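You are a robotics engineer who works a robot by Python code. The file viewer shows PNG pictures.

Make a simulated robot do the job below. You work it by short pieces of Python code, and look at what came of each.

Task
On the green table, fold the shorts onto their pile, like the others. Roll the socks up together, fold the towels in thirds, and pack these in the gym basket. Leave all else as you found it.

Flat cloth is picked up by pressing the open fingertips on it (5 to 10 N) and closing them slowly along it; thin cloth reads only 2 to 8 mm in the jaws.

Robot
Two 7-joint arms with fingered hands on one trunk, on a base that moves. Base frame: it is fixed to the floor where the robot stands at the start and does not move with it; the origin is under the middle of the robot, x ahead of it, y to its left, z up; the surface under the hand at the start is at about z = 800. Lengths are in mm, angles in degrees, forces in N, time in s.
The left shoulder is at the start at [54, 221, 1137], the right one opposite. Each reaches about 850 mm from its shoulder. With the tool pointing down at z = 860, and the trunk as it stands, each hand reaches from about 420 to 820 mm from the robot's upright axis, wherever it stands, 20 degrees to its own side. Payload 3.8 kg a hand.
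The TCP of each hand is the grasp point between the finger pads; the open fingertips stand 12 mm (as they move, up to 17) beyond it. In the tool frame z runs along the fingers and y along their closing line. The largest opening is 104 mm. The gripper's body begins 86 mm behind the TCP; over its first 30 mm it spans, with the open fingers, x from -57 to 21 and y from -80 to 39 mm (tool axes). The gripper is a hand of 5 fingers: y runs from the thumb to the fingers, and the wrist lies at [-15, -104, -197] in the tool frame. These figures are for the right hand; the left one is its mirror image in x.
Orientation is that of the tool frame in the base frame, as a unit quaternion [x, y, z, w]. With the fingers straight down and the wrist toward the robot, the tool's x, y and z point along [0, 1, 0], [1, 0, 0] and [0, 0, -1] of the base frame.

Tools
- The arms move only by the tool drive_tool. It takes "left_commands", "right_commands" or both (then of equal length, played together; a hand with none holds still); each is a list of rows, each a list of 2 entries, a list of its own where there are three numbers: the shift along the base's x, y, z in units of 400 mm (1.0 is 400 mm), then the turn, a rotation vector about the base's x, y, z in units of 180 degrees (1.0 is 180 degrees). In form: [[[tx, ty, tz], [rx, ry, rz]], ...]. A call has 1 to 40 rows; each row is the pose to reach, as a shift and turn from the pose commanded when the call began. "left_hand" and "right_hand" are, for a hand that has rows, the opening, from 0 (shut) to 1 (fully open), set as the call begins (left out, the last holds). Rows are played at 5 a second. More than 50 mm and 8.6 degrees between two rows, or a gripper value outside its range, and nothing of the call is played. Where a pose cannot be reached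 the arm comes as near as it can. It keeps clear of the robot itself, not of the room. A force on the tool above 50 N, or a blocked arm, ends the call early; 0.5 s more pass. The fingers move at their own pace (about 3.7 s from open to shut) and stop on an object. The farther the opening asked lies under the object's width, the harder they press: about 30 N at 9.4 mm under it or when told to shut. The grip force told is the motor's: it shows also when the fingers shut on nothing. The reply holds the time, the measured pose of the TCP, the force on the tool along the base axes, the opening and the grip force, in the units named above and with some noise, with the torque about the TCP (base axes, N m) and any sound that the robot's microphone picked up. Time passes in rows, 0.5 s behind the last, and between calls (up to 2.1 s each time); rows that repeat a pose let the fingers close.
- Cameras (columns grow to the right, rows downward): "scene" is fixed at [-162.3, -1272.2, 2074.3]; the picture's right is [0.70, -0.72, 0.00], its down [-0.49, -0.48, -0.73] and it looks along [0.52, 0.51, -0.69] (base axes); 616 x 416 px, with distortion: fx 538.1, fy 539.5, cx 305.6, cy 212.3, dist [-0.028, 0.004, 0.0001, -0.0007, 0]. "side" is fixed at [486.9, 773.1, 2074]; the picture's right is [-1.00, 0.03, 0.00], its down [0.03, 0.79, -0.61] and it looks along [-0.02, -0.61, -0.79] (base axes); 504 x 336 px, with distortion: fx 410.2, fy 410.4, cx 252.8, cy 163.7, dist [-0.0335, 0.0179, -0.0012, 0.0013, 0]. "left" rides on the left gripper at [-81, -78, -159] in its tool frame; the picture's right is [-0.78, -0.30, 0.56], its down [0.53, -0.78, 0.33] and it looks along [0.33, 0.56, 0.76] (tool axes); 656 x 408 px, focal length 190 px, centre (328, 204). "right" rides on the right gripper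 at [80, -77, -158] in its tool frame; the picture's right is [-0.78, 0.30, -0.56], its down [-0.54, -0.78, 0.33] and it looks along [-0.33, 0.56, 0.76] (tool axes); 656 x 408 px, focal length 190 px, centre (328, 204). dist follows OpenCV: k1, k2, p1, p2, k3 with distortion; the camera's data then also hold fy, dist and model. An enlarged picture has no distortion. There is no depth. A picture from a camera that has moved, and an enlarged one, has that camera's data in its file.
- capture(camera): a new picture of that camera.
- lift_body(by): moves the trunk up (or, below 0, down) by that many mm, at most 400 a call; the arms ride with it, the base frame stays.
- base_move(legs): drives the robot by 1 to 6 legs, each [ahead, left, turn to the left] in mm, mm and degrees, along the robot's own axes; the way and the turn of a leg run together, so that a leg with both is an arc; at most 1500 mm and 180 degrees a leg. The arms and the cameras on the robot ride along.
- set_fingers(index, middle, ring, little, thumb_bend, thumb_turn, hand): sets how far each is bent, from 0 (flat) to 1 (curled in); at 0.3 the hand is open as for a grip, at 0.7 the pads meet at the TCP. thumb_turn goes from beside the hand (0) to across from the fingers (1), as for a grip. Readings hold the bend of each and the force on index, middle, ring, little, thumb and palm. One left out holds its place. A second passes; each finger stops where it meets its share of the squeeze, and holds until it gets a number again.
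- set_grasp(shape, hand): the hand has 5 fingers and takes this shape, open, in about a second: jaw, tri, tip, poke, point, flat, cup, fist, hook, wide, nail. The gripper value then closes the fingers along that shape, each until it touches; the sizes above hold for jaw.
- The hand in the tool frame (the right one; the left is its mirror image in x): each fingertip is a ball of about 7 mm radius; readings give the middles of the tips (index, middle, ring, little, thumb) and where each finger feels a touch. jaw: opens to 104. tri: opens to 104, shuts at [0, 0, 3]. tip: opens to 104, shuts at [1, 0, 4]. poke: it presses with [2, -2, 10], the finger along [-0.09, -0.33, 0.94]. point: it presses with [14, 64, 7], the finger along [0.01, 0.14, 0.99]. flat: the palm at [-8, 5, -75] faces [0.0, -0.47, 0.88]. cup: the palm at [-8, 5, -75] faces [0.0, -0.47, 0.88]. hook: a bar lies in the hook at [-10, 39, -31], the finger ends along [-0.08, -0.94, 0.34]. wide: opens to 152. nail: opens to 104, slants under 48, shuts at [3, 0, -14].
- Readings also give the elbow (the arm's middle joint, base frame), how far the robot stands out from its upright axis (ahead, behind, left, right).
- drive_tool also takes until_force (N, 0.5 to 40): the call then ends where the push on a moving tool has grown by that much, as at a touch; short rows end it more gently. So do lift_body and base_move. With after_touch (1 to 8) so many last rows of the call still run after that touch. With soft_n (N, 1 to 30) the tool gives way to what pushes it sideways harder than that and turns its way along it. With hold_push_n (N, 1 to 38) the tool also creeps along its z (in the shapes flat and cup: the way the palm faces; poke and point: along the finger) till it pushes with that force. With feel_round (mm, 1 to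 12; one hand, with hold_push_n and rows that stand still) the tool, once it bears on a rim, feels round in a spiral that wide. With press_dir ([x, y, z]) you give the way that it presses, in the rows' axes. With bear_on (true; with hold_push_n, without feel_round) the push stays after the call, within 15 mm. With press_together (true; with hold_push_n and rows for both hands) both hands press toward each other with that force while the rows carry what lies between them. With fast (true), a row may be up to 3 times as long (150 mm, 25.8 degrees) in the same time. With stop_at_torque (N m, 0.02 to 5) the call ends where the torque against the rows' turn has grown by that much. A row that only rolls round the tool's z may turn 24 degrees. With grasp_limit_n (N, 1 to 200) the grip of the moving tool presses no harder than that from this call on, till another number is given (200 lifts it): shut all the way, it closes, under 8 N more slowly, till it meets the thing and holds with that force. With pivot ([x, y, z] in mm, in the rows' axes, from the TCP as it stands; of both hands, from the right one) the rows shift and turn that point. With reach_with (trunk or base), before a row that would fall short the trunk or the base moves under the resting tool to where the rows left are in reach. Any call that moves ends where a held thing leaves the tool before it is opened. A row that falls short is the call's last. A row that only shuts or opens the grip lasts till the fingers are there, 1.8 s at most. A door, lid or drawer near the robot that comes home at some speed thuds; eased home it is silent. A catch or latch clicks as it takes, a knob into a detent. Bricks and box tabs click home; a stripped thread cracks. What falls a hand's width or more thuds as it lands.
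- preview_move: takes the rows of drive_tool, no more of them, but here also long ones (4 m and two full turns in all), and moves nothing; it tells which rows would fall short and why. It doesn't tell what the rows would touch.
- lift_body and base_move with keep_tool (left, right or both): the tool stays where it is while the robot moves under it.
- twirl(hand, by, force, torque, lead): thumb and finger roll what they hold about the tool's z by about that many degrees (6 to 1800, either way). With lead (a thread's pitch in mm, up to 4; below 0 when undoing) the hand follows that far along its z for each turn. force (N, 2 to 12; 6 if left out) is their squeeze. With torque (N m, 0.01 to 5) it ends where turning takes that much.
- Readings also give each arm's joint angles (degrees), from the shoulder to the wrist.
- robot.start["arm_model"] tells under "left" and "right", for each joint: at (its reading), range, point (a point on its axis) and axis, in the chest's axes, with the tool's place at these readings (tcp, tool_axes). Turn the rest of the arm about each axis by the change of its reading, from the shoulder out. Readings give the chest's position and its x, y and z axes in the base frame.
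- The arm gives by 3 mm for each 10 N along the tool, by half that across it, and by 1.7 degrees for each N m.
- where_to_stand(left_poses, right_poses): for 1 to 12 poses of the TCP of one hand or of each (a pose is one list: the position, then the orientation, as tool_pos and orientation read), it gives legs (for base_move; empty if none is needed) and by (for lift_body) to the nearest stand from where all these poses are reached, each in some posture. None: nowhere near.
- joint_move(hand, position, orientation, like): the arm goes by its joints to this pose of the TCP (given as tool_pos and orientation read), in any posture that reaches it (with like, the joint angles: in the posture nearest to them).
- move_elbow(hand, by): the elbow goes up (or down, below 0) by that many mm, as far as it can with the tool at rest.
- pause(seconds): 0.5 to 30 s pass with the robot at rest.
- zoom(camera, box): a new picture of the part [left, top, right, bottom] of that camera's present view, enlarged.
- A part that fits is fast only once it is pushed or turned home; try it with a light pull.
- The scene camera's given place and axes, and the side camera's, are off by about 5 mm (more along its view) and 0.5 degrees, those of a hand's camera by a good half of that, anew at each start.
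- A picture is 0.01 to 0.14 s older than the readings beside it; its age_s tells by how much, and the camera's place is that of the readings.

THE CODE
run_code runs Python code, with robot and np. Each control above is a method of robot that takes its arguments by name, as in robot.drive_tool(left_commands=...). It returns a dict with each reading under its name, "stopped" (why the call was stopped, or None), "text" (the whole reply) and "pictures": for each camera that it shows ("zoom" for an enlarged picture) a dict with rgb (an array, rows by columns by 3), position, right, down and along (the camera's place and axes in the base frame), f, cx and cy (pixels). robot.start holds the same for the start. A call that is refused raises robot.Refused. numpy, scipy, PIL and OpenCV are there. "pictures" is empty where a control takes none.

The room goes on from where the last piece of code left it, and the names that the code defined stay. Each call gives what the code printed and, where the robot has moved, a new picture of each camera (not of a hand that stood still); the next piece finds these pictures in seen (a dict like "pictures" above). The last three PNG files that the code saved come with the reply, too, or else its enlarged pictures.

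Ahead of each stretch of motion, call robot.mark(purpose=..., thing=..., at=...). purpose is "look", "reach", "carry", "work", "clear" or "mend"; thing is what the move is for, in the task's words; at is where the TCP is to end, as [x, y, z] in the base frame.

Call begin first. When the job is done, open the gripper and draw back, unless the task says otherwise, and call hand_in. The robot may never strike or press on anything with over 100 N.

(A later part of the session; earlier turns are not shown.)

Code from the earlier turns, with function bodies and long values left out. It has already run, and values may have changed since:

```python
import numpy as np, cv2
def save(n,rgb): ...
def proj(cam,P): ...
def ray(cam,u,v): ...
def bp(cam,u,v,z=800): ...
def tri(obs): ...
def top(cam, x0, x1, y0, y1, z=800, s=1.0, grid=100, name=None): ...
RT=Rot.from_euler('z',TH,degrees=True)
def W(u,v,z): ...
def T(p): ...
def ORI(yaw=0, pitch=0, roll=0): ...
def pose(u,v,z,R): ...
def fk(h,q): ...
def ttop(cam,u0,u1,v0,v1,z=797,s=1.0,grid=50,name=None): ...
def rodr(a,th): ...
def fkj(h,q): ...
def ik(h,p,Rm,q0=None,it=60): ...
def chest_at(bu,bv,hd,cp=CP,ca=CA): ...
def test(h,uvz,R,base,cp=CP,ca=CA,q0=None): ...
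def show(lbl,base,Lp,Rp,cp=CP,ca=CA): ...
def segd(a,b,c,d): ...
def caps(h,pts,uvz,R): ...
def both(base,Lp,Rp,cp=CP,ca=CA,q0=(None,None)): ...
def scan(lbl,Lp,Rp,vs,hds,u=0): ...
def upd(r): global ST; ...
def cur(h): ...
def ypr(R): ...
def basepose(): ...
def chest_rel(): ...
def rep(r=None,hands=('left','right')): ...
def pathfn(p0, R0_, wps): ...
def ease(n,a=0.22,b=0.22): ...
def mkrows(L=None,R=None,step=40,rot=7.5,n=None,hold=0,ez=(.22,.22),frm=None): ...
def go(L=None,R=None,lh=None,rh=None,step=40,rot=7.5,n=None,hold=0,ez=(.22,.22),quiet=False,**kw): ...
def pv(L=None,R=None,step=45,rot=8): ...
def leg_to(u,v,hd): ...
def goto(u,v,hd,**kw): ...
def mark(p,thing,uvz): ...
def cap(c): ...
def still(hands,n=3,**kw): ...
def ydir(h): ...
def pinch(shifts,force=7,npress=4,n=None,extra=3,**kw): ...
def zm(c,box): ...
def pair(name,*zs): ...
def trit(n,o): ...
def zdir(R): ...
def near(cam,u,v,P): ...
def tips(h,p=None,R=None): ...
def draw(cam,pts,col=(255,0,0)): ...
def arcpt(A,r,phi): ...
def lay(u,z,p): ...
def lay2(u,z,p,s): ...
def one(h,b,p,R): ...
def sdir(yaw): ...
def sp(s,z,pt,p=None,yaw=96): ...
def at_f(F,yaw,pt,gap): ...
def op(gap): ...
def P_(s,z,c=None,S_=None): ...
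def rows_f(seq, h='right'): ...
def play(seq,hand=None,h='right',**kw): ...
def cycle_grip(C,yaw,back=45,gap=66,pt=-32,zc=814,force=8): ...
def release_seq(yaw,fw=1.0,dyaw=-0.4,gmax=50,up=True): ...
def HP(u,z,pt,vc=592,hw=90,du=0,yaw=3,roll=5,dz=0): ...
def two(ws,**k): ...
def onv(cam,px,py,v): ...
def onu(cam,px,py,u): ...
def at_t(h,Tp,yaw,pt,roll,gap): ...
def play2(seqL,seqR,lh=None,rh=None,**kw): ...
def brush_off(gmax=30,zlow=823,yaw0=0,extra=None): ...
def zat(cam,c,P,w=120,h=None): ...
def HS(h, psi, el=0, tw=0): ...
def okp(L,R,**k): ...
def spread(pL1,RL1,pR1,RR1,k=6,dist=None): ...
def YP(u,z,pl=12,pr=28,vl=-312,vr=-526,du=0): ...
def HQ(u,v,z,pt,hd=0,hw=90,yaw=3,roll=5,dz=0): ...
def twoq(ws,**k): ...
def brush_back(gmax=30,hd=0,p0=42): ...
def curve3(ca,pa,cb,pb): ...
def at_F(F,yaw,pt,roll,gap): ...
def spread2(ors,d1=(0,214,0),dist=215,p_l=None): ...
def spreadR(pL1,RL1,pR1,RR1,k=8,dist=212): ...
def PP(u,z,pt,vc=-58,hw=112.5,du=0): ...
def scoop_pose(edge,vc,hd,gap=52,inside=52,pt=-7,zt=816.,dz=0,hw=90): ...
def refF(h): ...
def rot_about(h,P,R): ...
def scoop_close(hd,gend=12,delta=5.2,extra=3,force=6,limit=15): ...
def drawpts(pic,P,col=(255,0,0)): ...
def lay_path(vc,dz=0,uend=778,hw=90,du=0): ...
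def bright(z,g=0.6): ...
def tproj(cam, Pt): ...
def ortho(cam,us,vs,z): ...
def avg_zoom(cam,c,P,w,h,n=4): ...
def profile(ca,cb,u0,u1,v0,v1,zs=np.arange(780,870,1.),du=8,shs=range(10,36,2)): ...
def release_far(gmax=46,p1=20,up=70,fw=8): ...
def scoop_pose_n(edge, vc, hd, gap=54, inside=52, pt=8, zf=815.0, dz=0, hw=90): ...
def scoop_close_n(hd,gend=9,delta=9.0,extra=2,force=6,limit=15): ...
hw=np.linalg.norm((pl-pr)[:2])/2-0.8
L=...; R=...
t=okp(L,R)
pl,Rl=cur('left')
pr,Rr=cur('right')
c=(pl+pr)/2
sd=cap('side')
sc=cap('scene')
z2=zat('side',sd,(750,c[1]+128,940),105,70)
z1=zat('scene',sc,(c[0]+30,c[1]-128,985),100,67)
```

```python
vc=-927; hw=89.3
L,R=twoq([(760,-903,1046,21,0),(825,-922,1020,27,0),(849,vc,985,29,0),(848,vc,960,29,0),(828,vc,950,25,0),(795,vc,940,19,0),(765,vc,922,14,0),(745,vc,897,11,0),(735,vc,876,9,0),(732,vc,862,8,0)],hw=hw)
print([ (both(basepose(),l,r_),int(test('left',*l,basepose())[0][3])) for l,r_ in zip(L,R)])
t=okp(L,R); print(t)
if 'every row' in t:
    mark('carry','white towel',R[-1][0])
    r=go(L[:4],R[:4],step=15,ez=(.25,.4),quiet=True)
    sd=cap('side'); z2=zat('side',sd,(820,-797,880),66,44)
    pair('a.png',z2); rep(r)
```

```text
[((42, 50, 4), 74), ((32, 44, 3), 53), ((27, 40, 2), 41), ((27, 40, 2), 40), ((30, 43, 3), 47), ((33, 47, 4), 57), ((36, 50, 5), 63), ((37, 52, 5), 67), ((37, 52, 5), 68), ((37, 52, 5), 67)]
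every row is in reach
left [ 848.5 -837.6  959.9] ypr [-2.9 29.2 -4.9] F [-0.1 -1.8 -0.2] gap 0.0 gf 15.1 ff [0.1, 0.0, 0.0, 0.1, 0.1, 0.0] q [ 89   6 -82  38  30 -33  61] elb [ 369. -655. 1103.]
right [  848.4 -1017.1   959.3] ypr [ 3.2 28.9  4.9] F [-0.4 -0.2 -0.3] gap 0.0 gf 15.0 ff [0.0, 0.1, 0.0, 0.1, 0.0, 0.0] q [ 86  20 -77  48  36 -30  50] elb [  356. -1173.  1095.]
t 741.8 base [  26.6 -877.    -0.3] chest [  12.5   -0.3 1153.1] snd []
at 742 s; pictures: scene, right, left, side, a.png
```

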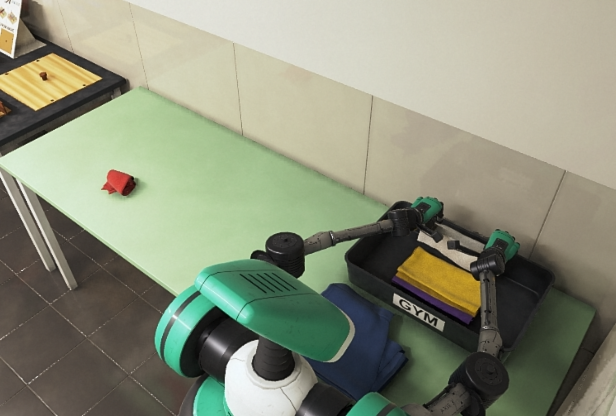

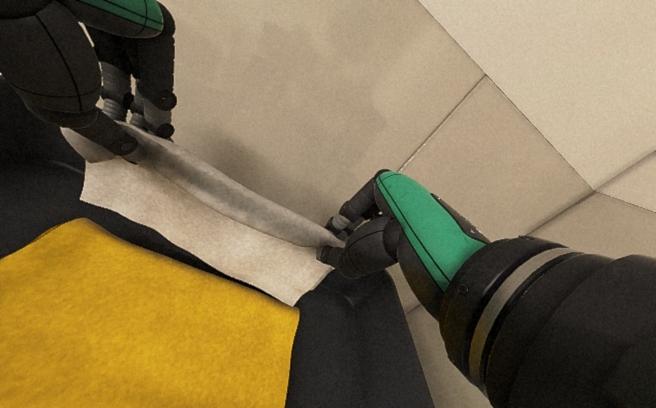

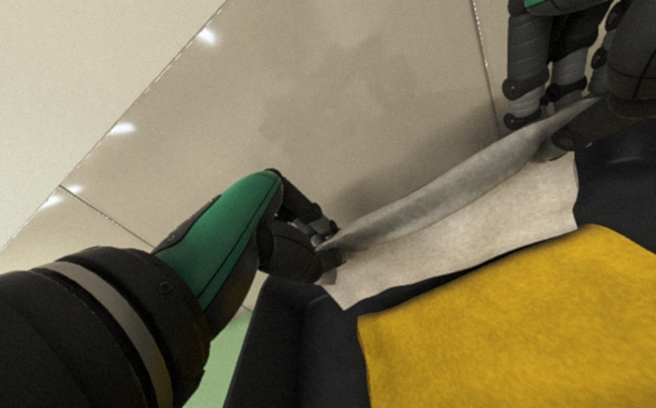

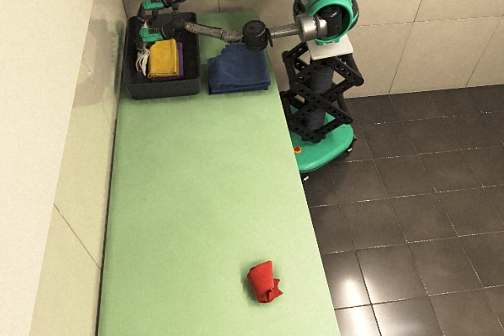

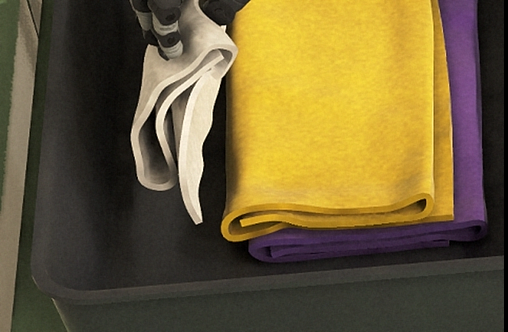

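```python
print(onv(z2,199,224,-802),onv(z2,232,207,-802))
L,R=twoq([(845,vc,945,28,0),(825,vc,938,24,0),(795,vc,931,19,0),(765,vc,916,14,0),(745,vc,895,11,0),(735,vc,876,9,0),(731,vc,862,8,0)],hw=hw)
t=okp(L,R); print(t)
if 'every row' in t:
    mark('carry','white towel',R[-1][0])
    r=go(L,R,step=13,ez=(.18,.2))
    sd=cap('side'); sc=cap('scene')
    z2=avg_zoom('side',sd,(775,-797,850),54,36); z1=avg_zoom('scene',sc,(780,-1050,850),75,50)
    pair('a.png',bright(z2,1),bright(z1,1))
```

```text
[ 862.6 -802.   836.1] [ 840.3 -802.   847. ]
every row is in reach
left [ 731.2 -838.4  862. ] ypr [-3.2  8.  -4.9] F [-0.4 -1.1  0.2] gap 0.0 gf 15.3 ff [0.1, 0.1, 0.0, 0.0, 0.1, 0.1] q [ 82  20 -82  66  42 -52  57] elb [ 353. -587. 1073.]
right [  730.2 -1016.7   862.9] ypr [2.8 7.9 5.1] F [-0.3  0.2  0.2] gap 0.0 gf 14.5 ff [0.0, 0.0, 0.1, 0.1, 0.0, 0.1] q [ 80  33 -80  72  48 -48  50] elb [  326. -1233.  1075.]
t 746.1 base [  26.6 -877.    -0.3] chest [  12.    -0.5 1153.9] snd []
at 747 s; pictures: scene, right, left, side, a.png
```

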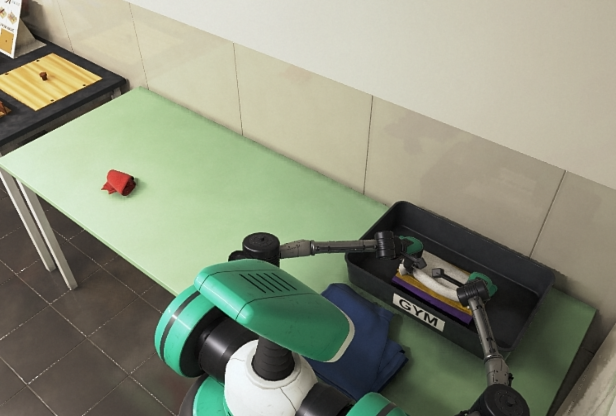

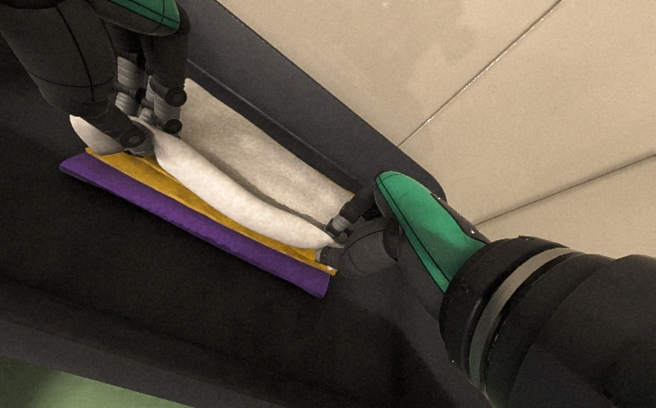

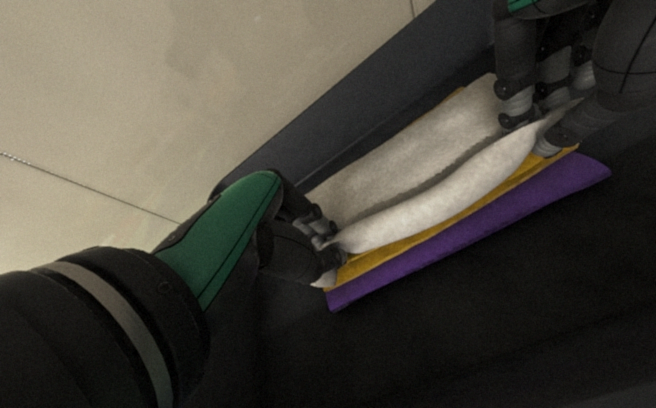

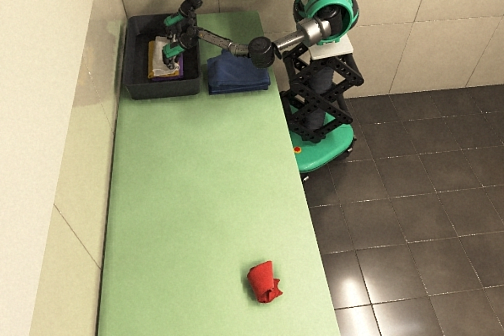

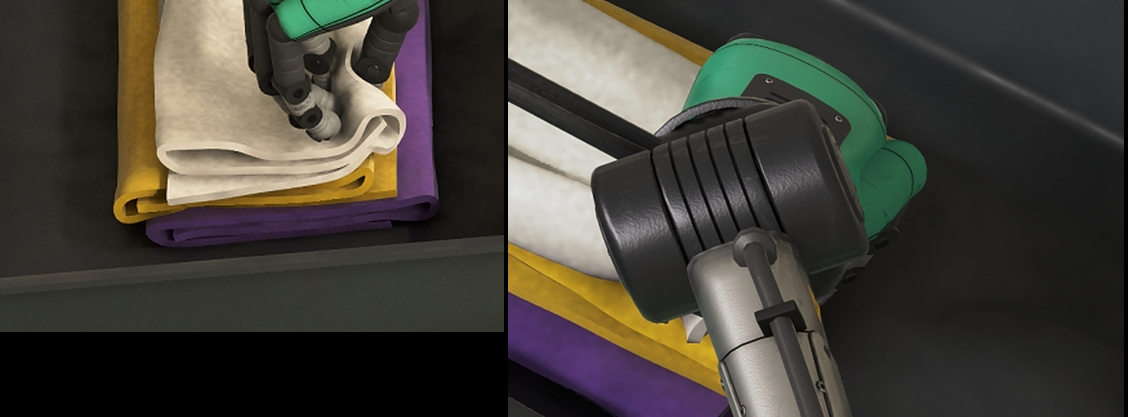

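```python
def release_near(gmax=46,p1=0,up=75):
    sq={}
    for h,sg in (('left',-1),('right',1)):
        p,R=cur(h); Rt=RT.inv()*R; F0=p+Rt.apply([0,11,4]); pt0=np.degrees(np.arcsin(Rt.apply([0,0,1])[0])); s=[]
        steps=[(0,0,0),(1,0,.15),(3,1,.3),(4,2,.45),(5,3,.6),(6,5,.75),(6,8,.9),(6,14,1),(6,25,1),(6,42,1),(5,62,1),(3,up,1)]
        for i,(du,dz,k) in enumerate(steps):
            g=min(gmax,8+5.6*max(0,i-0.3)); s.append(at_F(F0+[du,0,dz],3*sg,pt0+k*(p1-pt0),5*sg,g))
        sq[h]=s
    return sq
sq=release_near(up=80)
t=robot.preview_move(left_commands=rows_f(sq['left'],'left'),right_commands=rows_f(sq['right'],'right'))['text']; print(t[:22])
if 'every row' in t:
    mark('clear','white towel',sq['right'][-1][0])
    r=play2(sq['left'],sq['right'],lh=op(46),rh=op(46))
    sd=cap('side'); sc=cap('scene'); cl=cap('left'); cr=cap('right')
    z2=avg_zoom('side',sd,(770,-797,850),54,36); z1=avg_zoom('scene',sc,(770,-1000,850),100,67)
    pair('a.png',bright(z2,1),bright(z1,1))
    a=ttop(cl,630,880,-1090,-760,z=852,s=1.8); b=ttop(cr,630,880,-1090,-760,z=852,s=1.8)
    pair('c.png',a,b)
```

```text
every row is in reach

left [ 714.8 -836.9  943.1] ypr [-2.7  0.2 -5. ] F [-0.1 -0.8 -0.5] gap 45.6 gf 0.0 ff [0.0, 0.0, 0.0, 0.0, 0.0, 0.0] q [ 90  20 -78  66  56 -66  49] elb [ 361. -587. 1114.]
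right [  714.7 -1017.3   944.3] ypr [3.  0.1 5.1] F [-0.5 -0.1  0. ] gap 45.6 gf 0.1 ff [0.1, 0.1, 0.0, 0.0, 0.1, 0.1] q [ 90  33 -78  72  62 -62  41] elb [  335. -1233.  1116.]
t 749.4 base [  26.6 -877.    -0.3] chest [  11.9   -0.6 1153.6] snd []
at 749 s; pictures: scene, right, left, side, a.png, c.png
```

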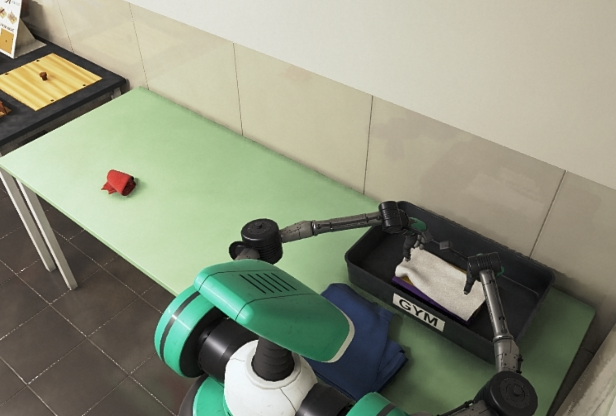

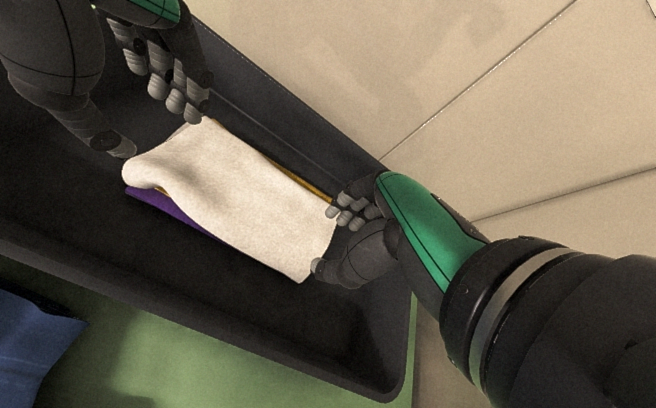

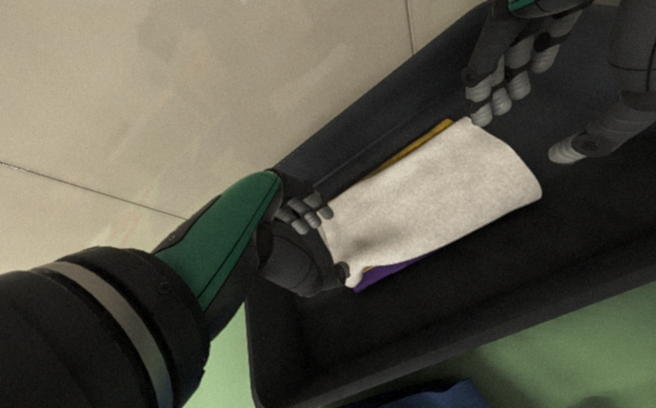

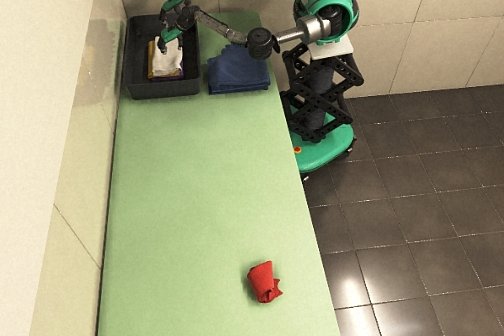

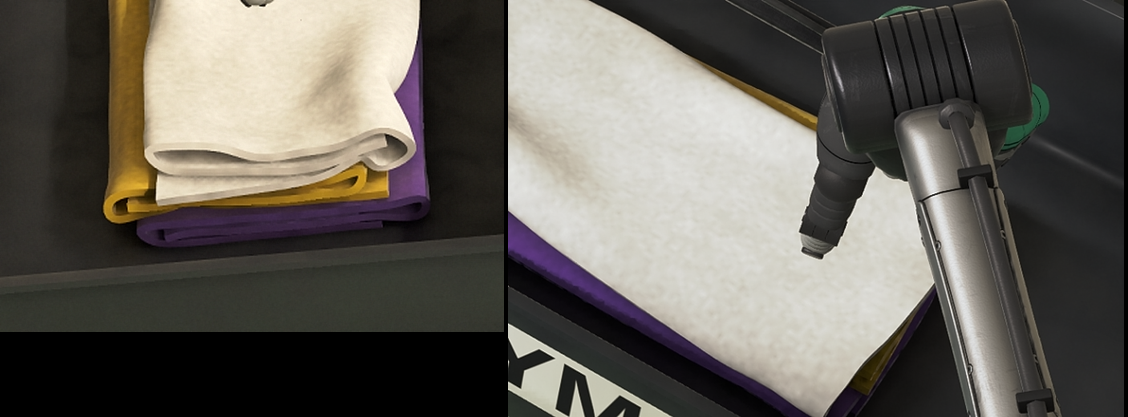

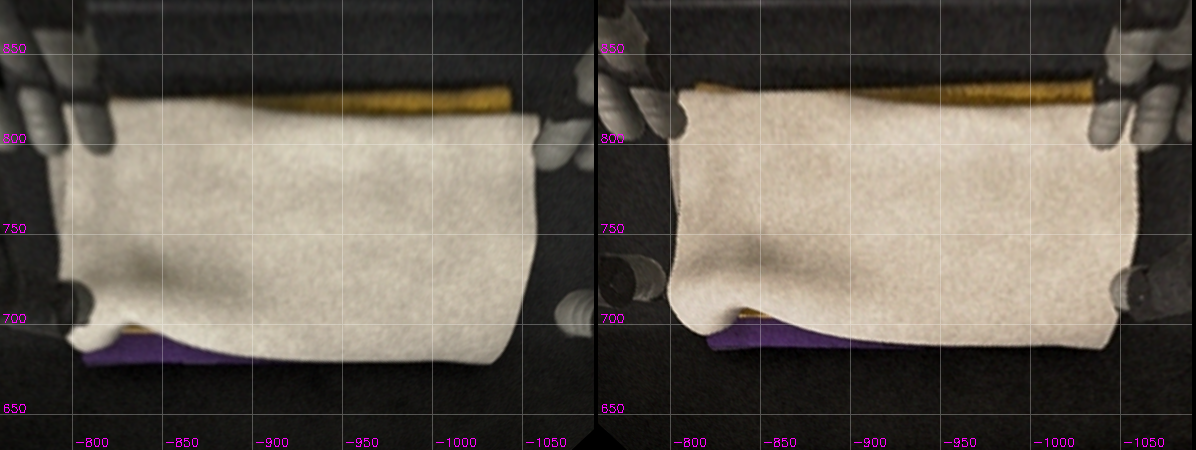

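```python
z3=avg_zoom('right',cr,(710,-835,850),110,70); z4=avg_zoom('scene',sc,(720,-835,850),50,34)
pair('a.png',bright(z3,1.2),bright(z4,1.1))
z5=avg_zoom('side',sd,(730,-815,850),33,22); z6=avg_zoom('left',cl,(710,-835,850),110,70)
pair('b.png',bright(z5,1.2),bright(z6,1.1))
```

```text
at 749 s; pictures: a.png, b.png
```

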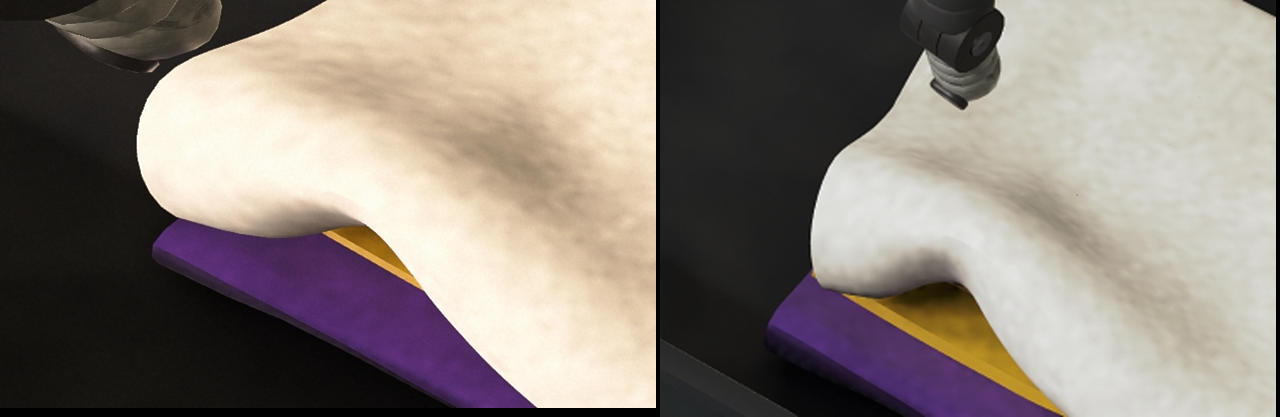

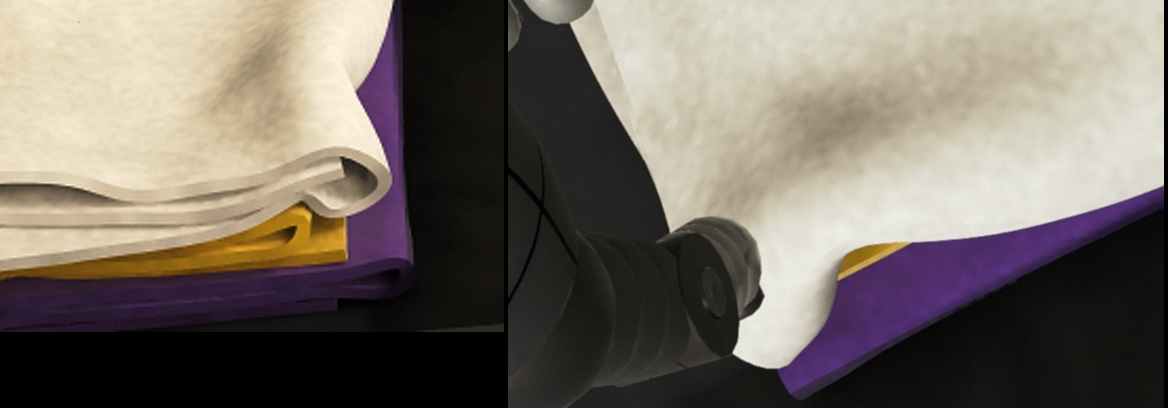

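```python
z3=avg_zoom('side',sd,(467,225,820),84,56)
a=ttop(z3,390,540,150,300,z=820,s=3.0,grid=25); z4=avg_zoom('scene',sc,(467,225,820),60,40); b=ttop(z4,390,540,130,280,z=820,s=3.0,grid=25)
pair('a.png',a,b)
a=ttop(cr,600,950,-1220,-980,z=807,s=1.4); z5=zat('scene',sc,(770,-1100,830),130,88); b=ttop(z5,600,950,-1220,-980,z=807,s=1.4)
pair('b.png',bright(a,.6),bright(b,.6))
```

```text
at 749 s; pictures: a.png, b.png
```

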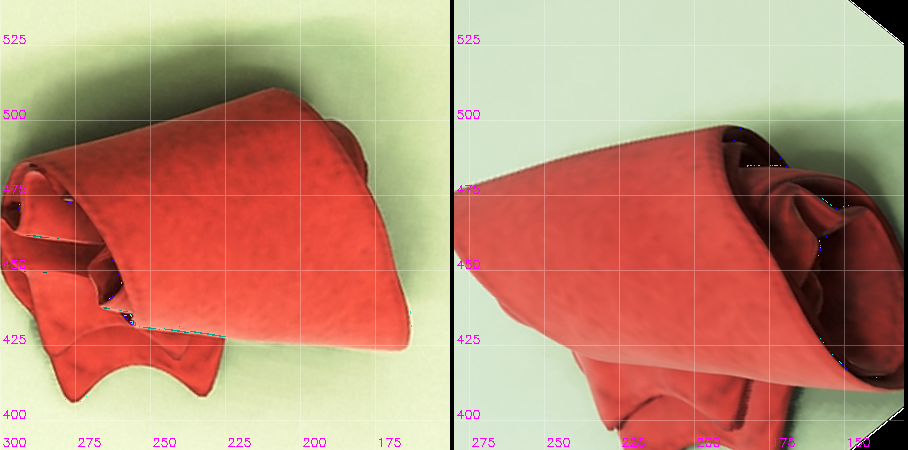

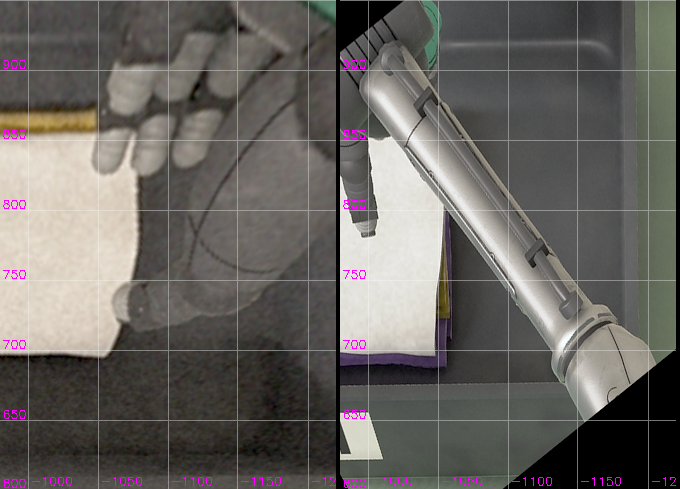

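```python
b=basepose()
for (u,v,z_,yw,pt) in [(720,-1100,930,-10,-10),(760,-1100,850,-18,10),(790,-1100,826,-18,22)]:
    for bb in ((30,-900,0),):
        q,e,mg,pts=test('right',(u,v,z_),ORI(yw,pt,0),bb); print((u,v,z_,yw,pt),np.round(q).astype(int),round(e,1),round(mg),np.round(pts[3]))
q,e,mg,pts=test('right',(475,238,822),ORI(9,-35,0),(-85,340,0)); print(np.round(q).astype(int),round(e,1),round(mg))
L=[((640,b[1]+100,975),ORI(-5,8,-5)),((b[0]+470,b[1]+215,1000),ORI(-8,20,-5))]
R=[((660,b[1]-125,962),ORI(5,-5,3)),((b[0]+565,b[1]-100,950),ORI(8,-16,0))]
print(both(b,L[-1],R[-1]))
t=okp(L,R); print(t)
if 'every row' in t:
    mark('reach','socks',(478,238,870))
    r=go(L,R,rh=op(68),step=36,quiet=True)
    r=goto(-85,340,0)
```

```text
(720, -1100, 930, -10, -10) [ 88  28 -68  60  56 -78  39] 0.0 37 [  351. -1235.  1097.]
(760, -1100, 850, -18, 10) [ 70  25 -60  65  22 -65  58] 0.0 48 [  333. -1224.  1020.]
(790, -1100, 826, -18, 22) [ 66  21 -59  60   3 -54  67] 0.0 44 [  327. -1204.   996.]
[ 85  23 -83  65  77 -84  33] 0.0 31
(2, 33, 215)
every row is in reach
left [ 407.3  591.7 1000.3] ypr [-9.2 19.6 -5.1] F [-0.  -1.1  0.1] gap 45.6 gf 0.1 ff [0.0, 0.1, 0.0, 0.0, 0.0, 0.0] q [ 80  88 -71 142  45 -52  64] elb [  36.  897. 1145.]
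right [496.  274.9 949.6] ypr [  6.9 -15.8  -0.3] F [-0.1 -0.3 -0.1] gap 67.2 gf 0.1 ff [0.0, 0.0, 0.0, 0.0, 0.0, 0.0] q [ 93  35 -80  90  70 -83  46] elb [ 230.   14. 1129.]
t 759.6 base [-66.1 388.3  -1.2] chest [  11.5   -1.8 1152.4] snd []
at 760 s; pictures: scene, right, left, side
```

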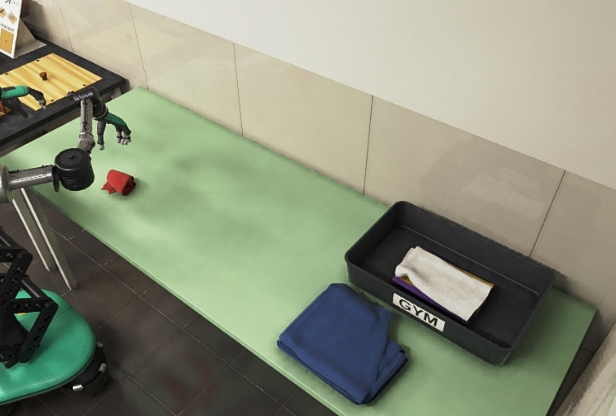

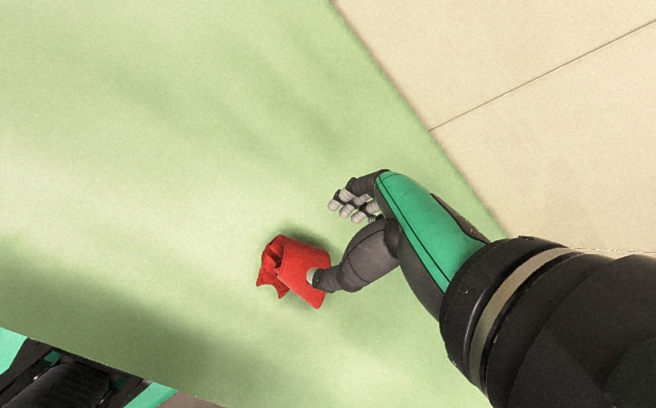

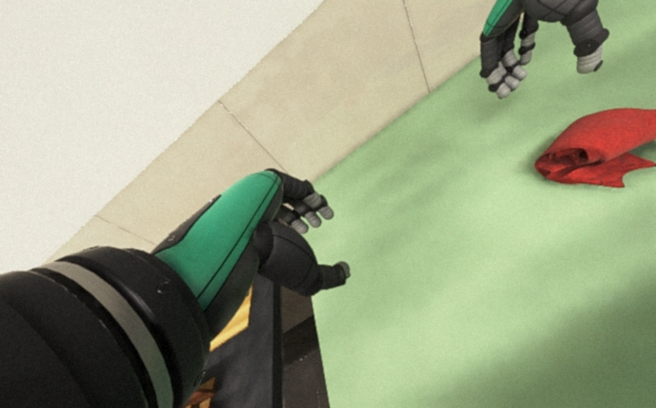

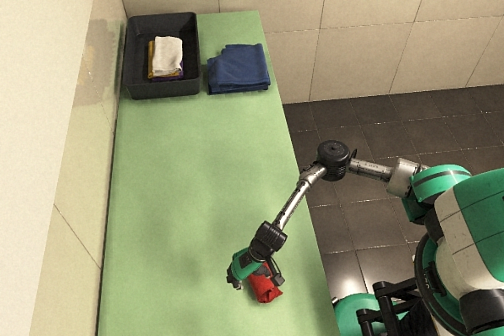

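```python
cl=cap('left'); cr=cap('right'); sc=cap('scene')
z1=avg_zoom('right',cr,(462,232,820),110,70); z2=avg_zoom('left',cl,(462,262,820),170,106)
pair('a.png',bright(z1,1),bright(z2,1))
a=ttop(z1,390,540,150,310,z=820,s=3.0,grid=25); save('b.png',a)
z3=avg_zoom('scene',sc,(770,-930,830),170,115); save('c.png',bright(z3,.9))
```

```text
at 760 s; pictures: a.png, b.png, c.png
```

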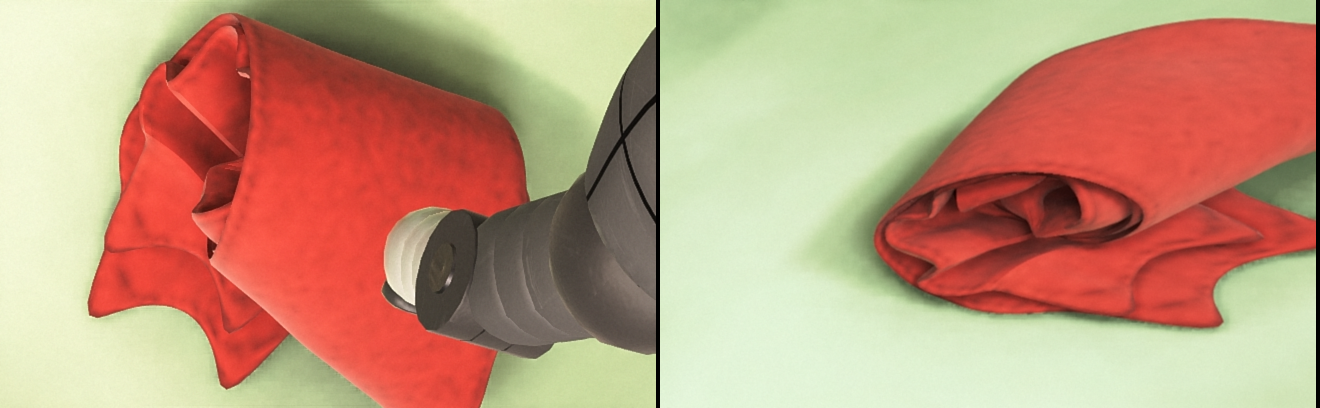

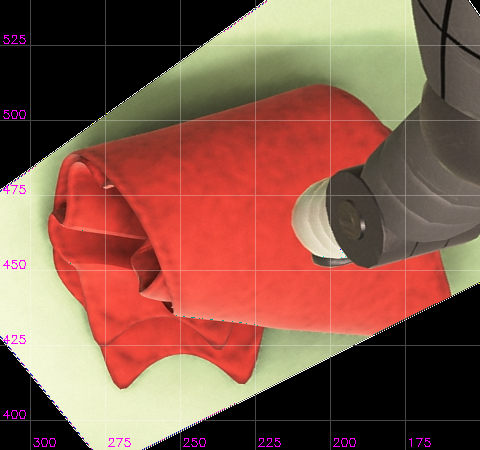

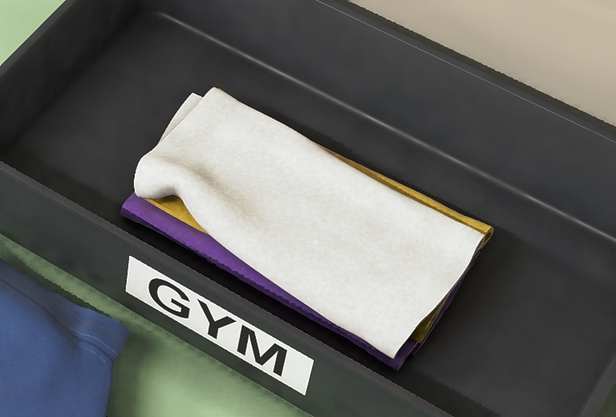

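```python
yaw=10; C=np.array([467.,238,0]); S=sdir(yaw); back=46; gap=68; pt=-33
Fp=C-S*back
A1=[at_f(Fp+[4,4,862],yaw,pt+5,gap),at_f(Fp+[0,0,808],yaw,pt,gap)]
Pe=C+S*0+[0,0,815]; Pm=(A1[-1][0]+Pe)/2; Pm[2]=max(Pm[2],808+(gap/4+9)*np.sin(np.radians(-pt))+3.4)
A2=[(Pm,ORI(yaw,pt),.5),(Pe,ORI(yaw,pt),1)]
t=okp(None,A1+[w[:2] for w in A2]); print(t,[np.round(a[0]) for a in A1+A2])
if 'every row' in t:
    mark('reach','socks',A1[-1][0])
    go(None,A1,step=20,ez=(.2,.4))
    print(tips('right').round(1))
    sc=cap('scene'); cl=cap('left')
    z1=zat('scene',sc,(467,225,825),66,44); z2=zat('left',cl,(467,250,825),190,118); pair('a.png',z1,z2)
```

```text
every row is in reach [array([482., 244., 885.]), array([481., 240., 834.]), array([474., 239., 826.]), array([467., 238., 815.])]
right [480.5 240.8 833.4] ypr [ 10.1 -33.   -0.2] F [ 0.1 -0.3 -0.1] gap 67.2 gf 0.0 ff [0.1, 0.0, 0.1, 0.0, 0.0, 0.0] q [ 84  30 -84  72  77 -82  31] elb [ 237.   38. 1087.]
t 761.7 base [-66.2 388.2  -1.2] chest [  11.    -1.2 1152.5] snd []
[[510.5 252.7 808.4]
 [514.7 235.  808.7]
 [519.3 220.6 810.6]
 [529.7 208.  820.4]
 [444.6 234.5 854. ]]
at 762 s; pictures: scene, right, side, a.png
```

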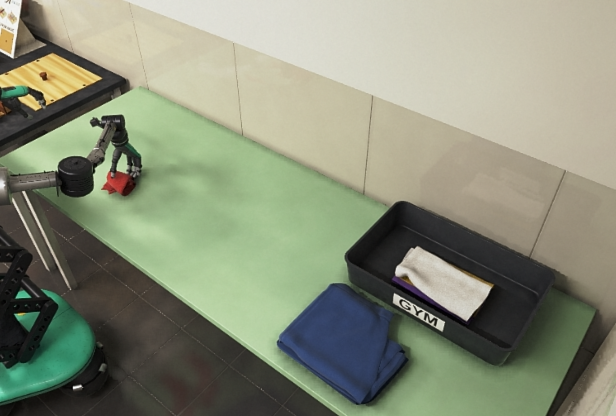

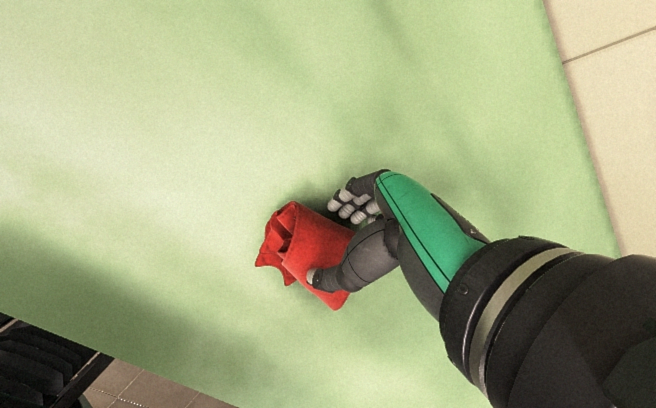

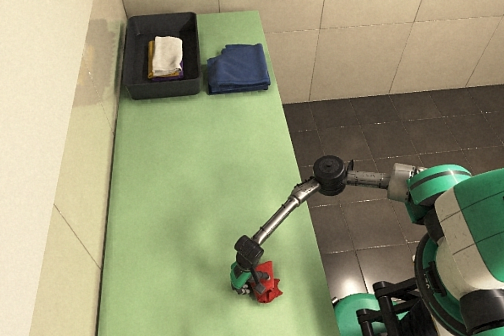

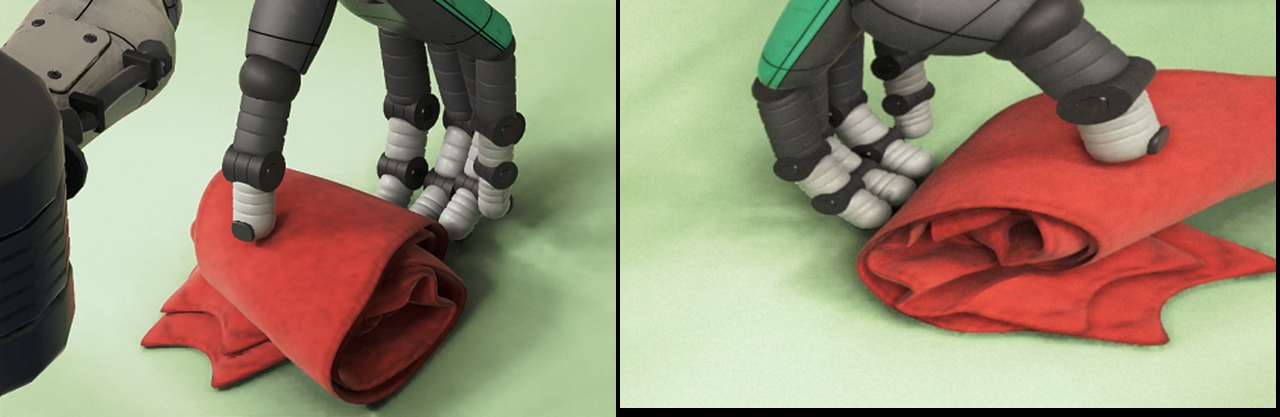

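```python
T0=tips('right')[4]; seq=[]
for i in range(13):
    g=max(9,67.2-5.6*(i+1)); k=(67.2-g)/58.2; pt=-33+7*np.sin(np.pi*min(1,k*1.15))**1*1.0+3*k
    p,Rr=at_f([0,0,808],yaw,pt,g); th=p+(RT.inv()*Rr).apply([0,-(g/2+7),3])
    tgt=T0-S*(5*k); p[:2]+=tgt[:2]-th[:2]; seq.append((p,Rr))
print([np.round(s[0]) for s in seq[::3]])
mark('work','socks',seq[-1][0])
r=play(seq,hand=0.,grasp_limit_n=9)
print(tips('right').round(1))
sc=cap('scene'); cl=cap('left')
z1=zat('scene',sc,(457,225,825),66,44); z2=zat('left',cl,(457,250,825),190,118); pair('a.png',z1,z2)
```

```text
[array([479., 241., 831.]), array([474., 240., 824.]), array([468., 239., 821.]), array([462., 238., 818.]), array([461., 237., 817.])]
right [460.4 237.1 818.9] ypr [ 10.1 -30.3   0.1] F [-0.4 -0.5  3.8] gap 7.2 gf 9.3 ff [0.0, 0.1, 0.1, 0.0, 0.0, 0.1] q [ 82  35 -84  82  74 -79  35] elb [ 221.   14. 1079.]
t 764.8 base [-66.2 388.2  -1.2] chest [  10.5   -1.2 1152.8] snd []
[[458.9 244.2 814.2]
 [462.6 226.6 813.8]
 [466.1 209.9 818.3]
 [475.4 196.2 828. ]
 [435.4 232.1 830.9]]
at 765 s; pictures: scene, right, side, a.png
```

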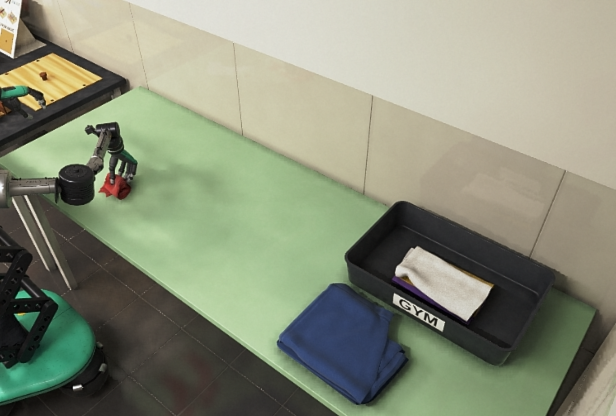

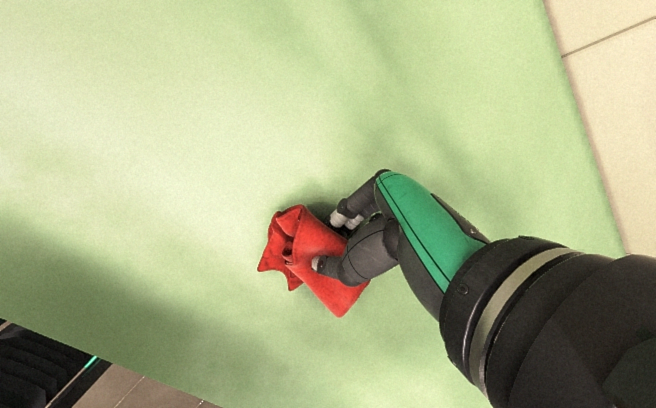

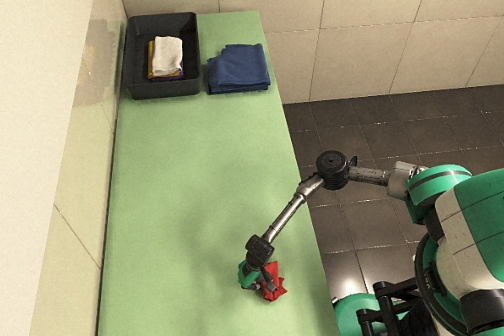

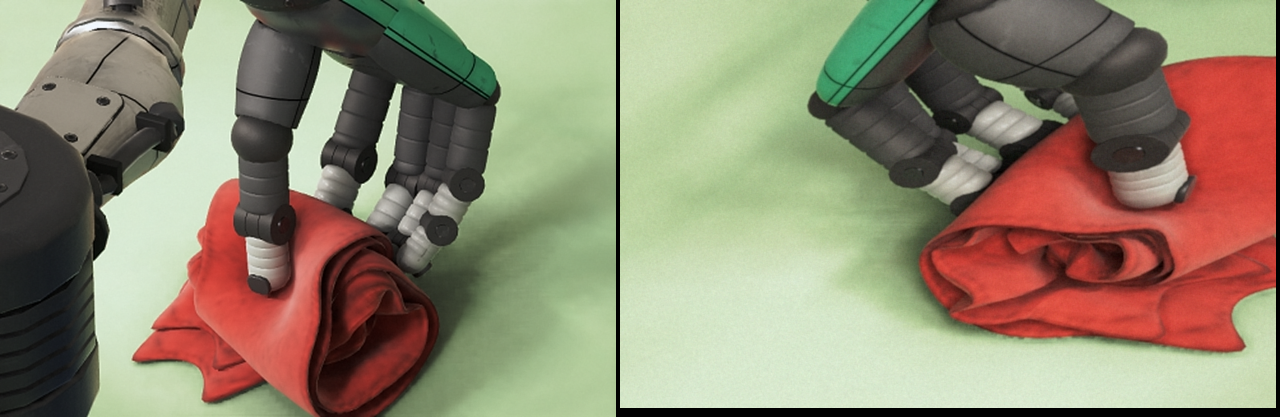

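```python
R=[((458,237,845),ORI(10,-25)),((462,236,880),ORI(8,-14))]
mark('carry','socks',R[-1][0])
r=go(None,R,step=11,ez=(.35,.3))
print(tips('right').round(1))
sc=cap('scene'); cl=cap('left'); sd=cap('side')
z1=zat('scene',sc,(457,225,855),84,56); z2=zat('left',cl,(457,250,855),220,137); pair('a.png',z1,z2)
```

```text
right [461.7 236.  879.4] ypr [  8.  -13.8  -0.1] F [-0.  -0.2 -0.5] gap 1.6 gf 9.0 ff [0.0, 0.1, 0.0, 0.1, 0.0, 0.0] q [ 85  46 -82 102  64 -74  48] elb [ 192.  -32. 1100.]
t 767.2 base [-66.2 388.2  -1.2] chest [  11.3   -1.2 1151.5] snd []
[[463.  241.7 874.8]
 [463.5 225.1 874.1]
 [466.5 208.6 879.2]
 [472.4 194.2 890.4]
 [435.6 231.1 881.8]]
at 767 s; pictures: scene, right, side, a.png
```

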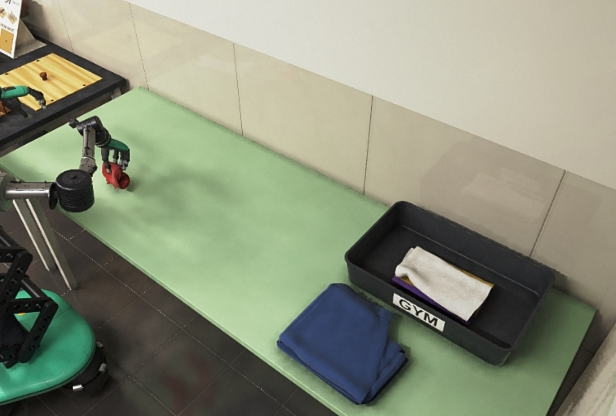

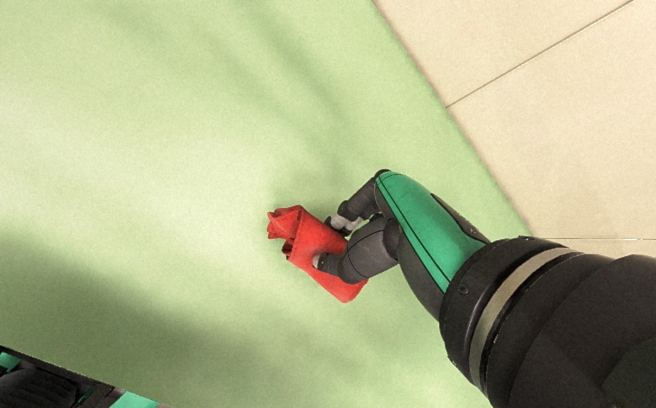

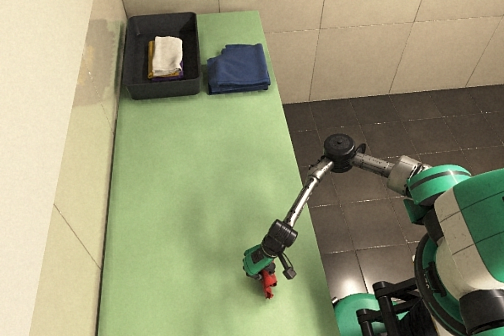

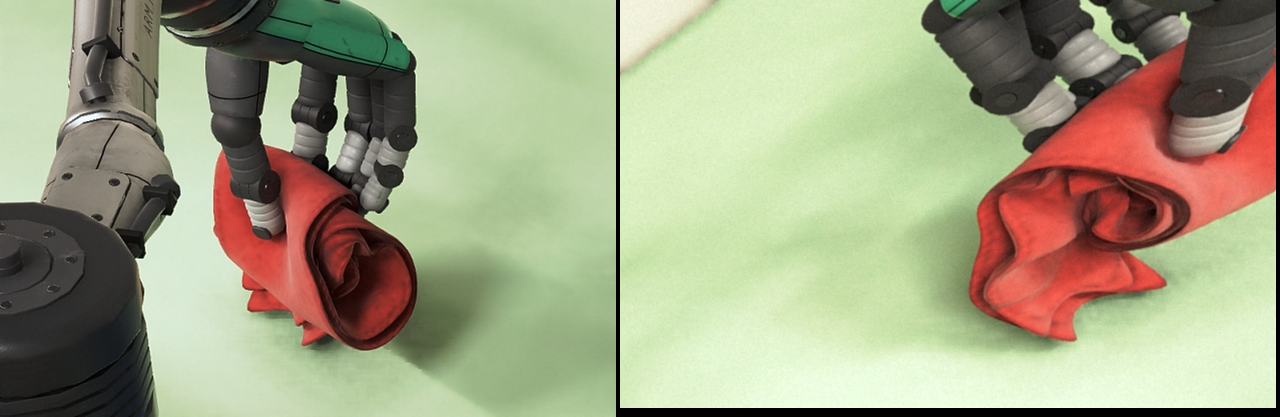

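```python
R=[((495,215,950),ORI(2,-6)),((560,180,1012),ORI(-8,2))]
t=okp(None,R); print(t)
mark('carry','socks',(665,-1100,1012))
r=go(None,R,step=20,ez=(.3,.3))
print(tips('right').round(1))
sc=cap('scene'); cl=cap('left'); sd=cap('side')
z1=zat('scene',sc,(555,170,980),96,64); z2=zat('left',cl,(555,195,980),200,125); pair('a.png',z1,z2)
```

```text
every row is in reach
right [ 560.7  180.1 1011.3] ypr [-8.2  2.   0.1] F [-0.1 -0.2 -0.4] gap 1.2 gf 8.5 ff [0.0, 0.0, 0.0, 0.0, 0.0, 0.0] q [ 94  45 -76  92  57 -78  54] elb [ 200.  -27. 1141.]
t 770.1 base [-66.2 388.2  -1.2] chest [  10.8   -1.2 1153.4] snd []
[[ 564.8  185.1 1007.5]
 [ 562.4  168.7 1005.8]
 [ 557.4  151.9 1010.5]
 [ 556.2  137.4 1023.1]
 [ 534.9  181.9 1006.6]]
at 770 s; pictures: scene, right, side, a.png
```

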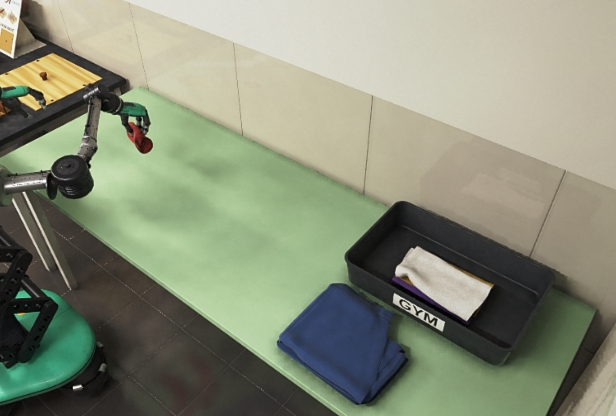

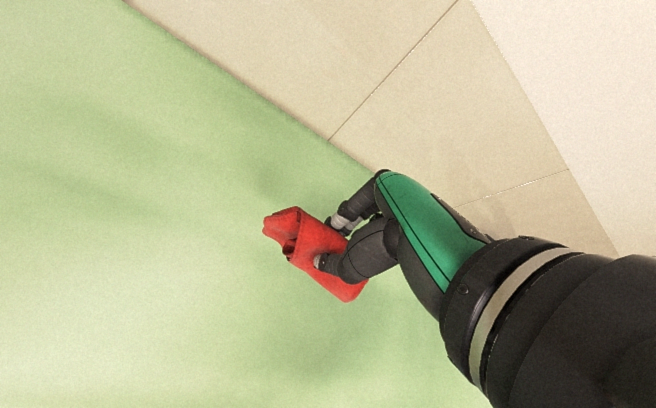

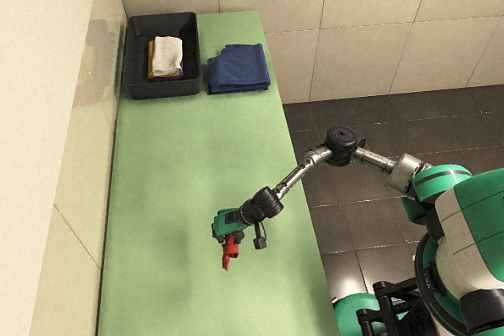

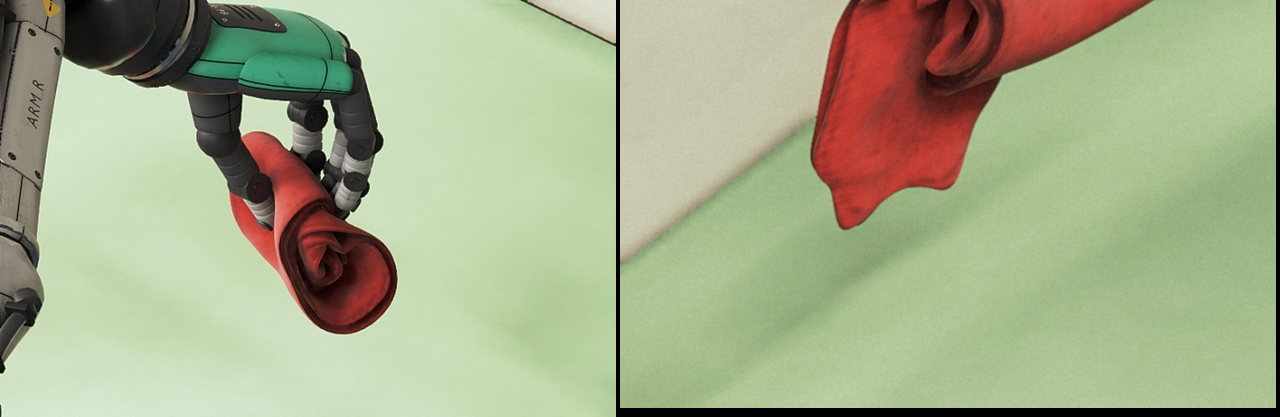

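```python
mark('carry','socks',(655,-1075,1011))
r=goto(22,-880,0)
print(tips('right').round(1))
p,Rr=cur('right')
sc=cap('scene'); cl=cap('left'); sd=cap('side'); cr=cap('right')
z1=zat('scene',sc,p+[0,0,-40],110,74); z2=zat('left',cl,p+[0,0,-40],200,125); pair('a.png',z1,z2)
z3=zat('side',sd,p+[0,0,-40],60,40); save('b.png',z3['rgb'])
```

```text
left [ 464.7 -662.  1000.3] ypr [-10.6  19.6  -5.1] F [-0.2 -0.7 -0.1] gap 45.6 gf 0.1 ff [0.0, 0.0, 0.0, 0.0, 0.1, 0.0] q [ 80  88 -71 142  45 -52  64] elb [ 100. -350. 1145.]
right [  608.9 -1077.1  1011.5] ypr [-9.4  2.1  0.1] F [-0.7  0.1 -0.4] gap 1.2 gf 8.9 ff [0.1, 0.1, 0.0, 0.0, 0.0, 0.0] q [ 94  45 -76  92  57 -78  54] elb [  244. -1277.  1141.]
t 777.2 base [ -12.3 -855.2   -2.6] chest [  10.    -0.9 1153.6] snd []
[[  613.  -1071.1  1007.8]
 [  610.4 -1088.6  1006. ]
 [  605.  -1105.2  1010.7]
 [  603.5 -1119.7  1023.3]
 [  583.1 -1074.7  1006.7]]
at 777 s; pictures: scene, right, left, side, a.png, b.png
```

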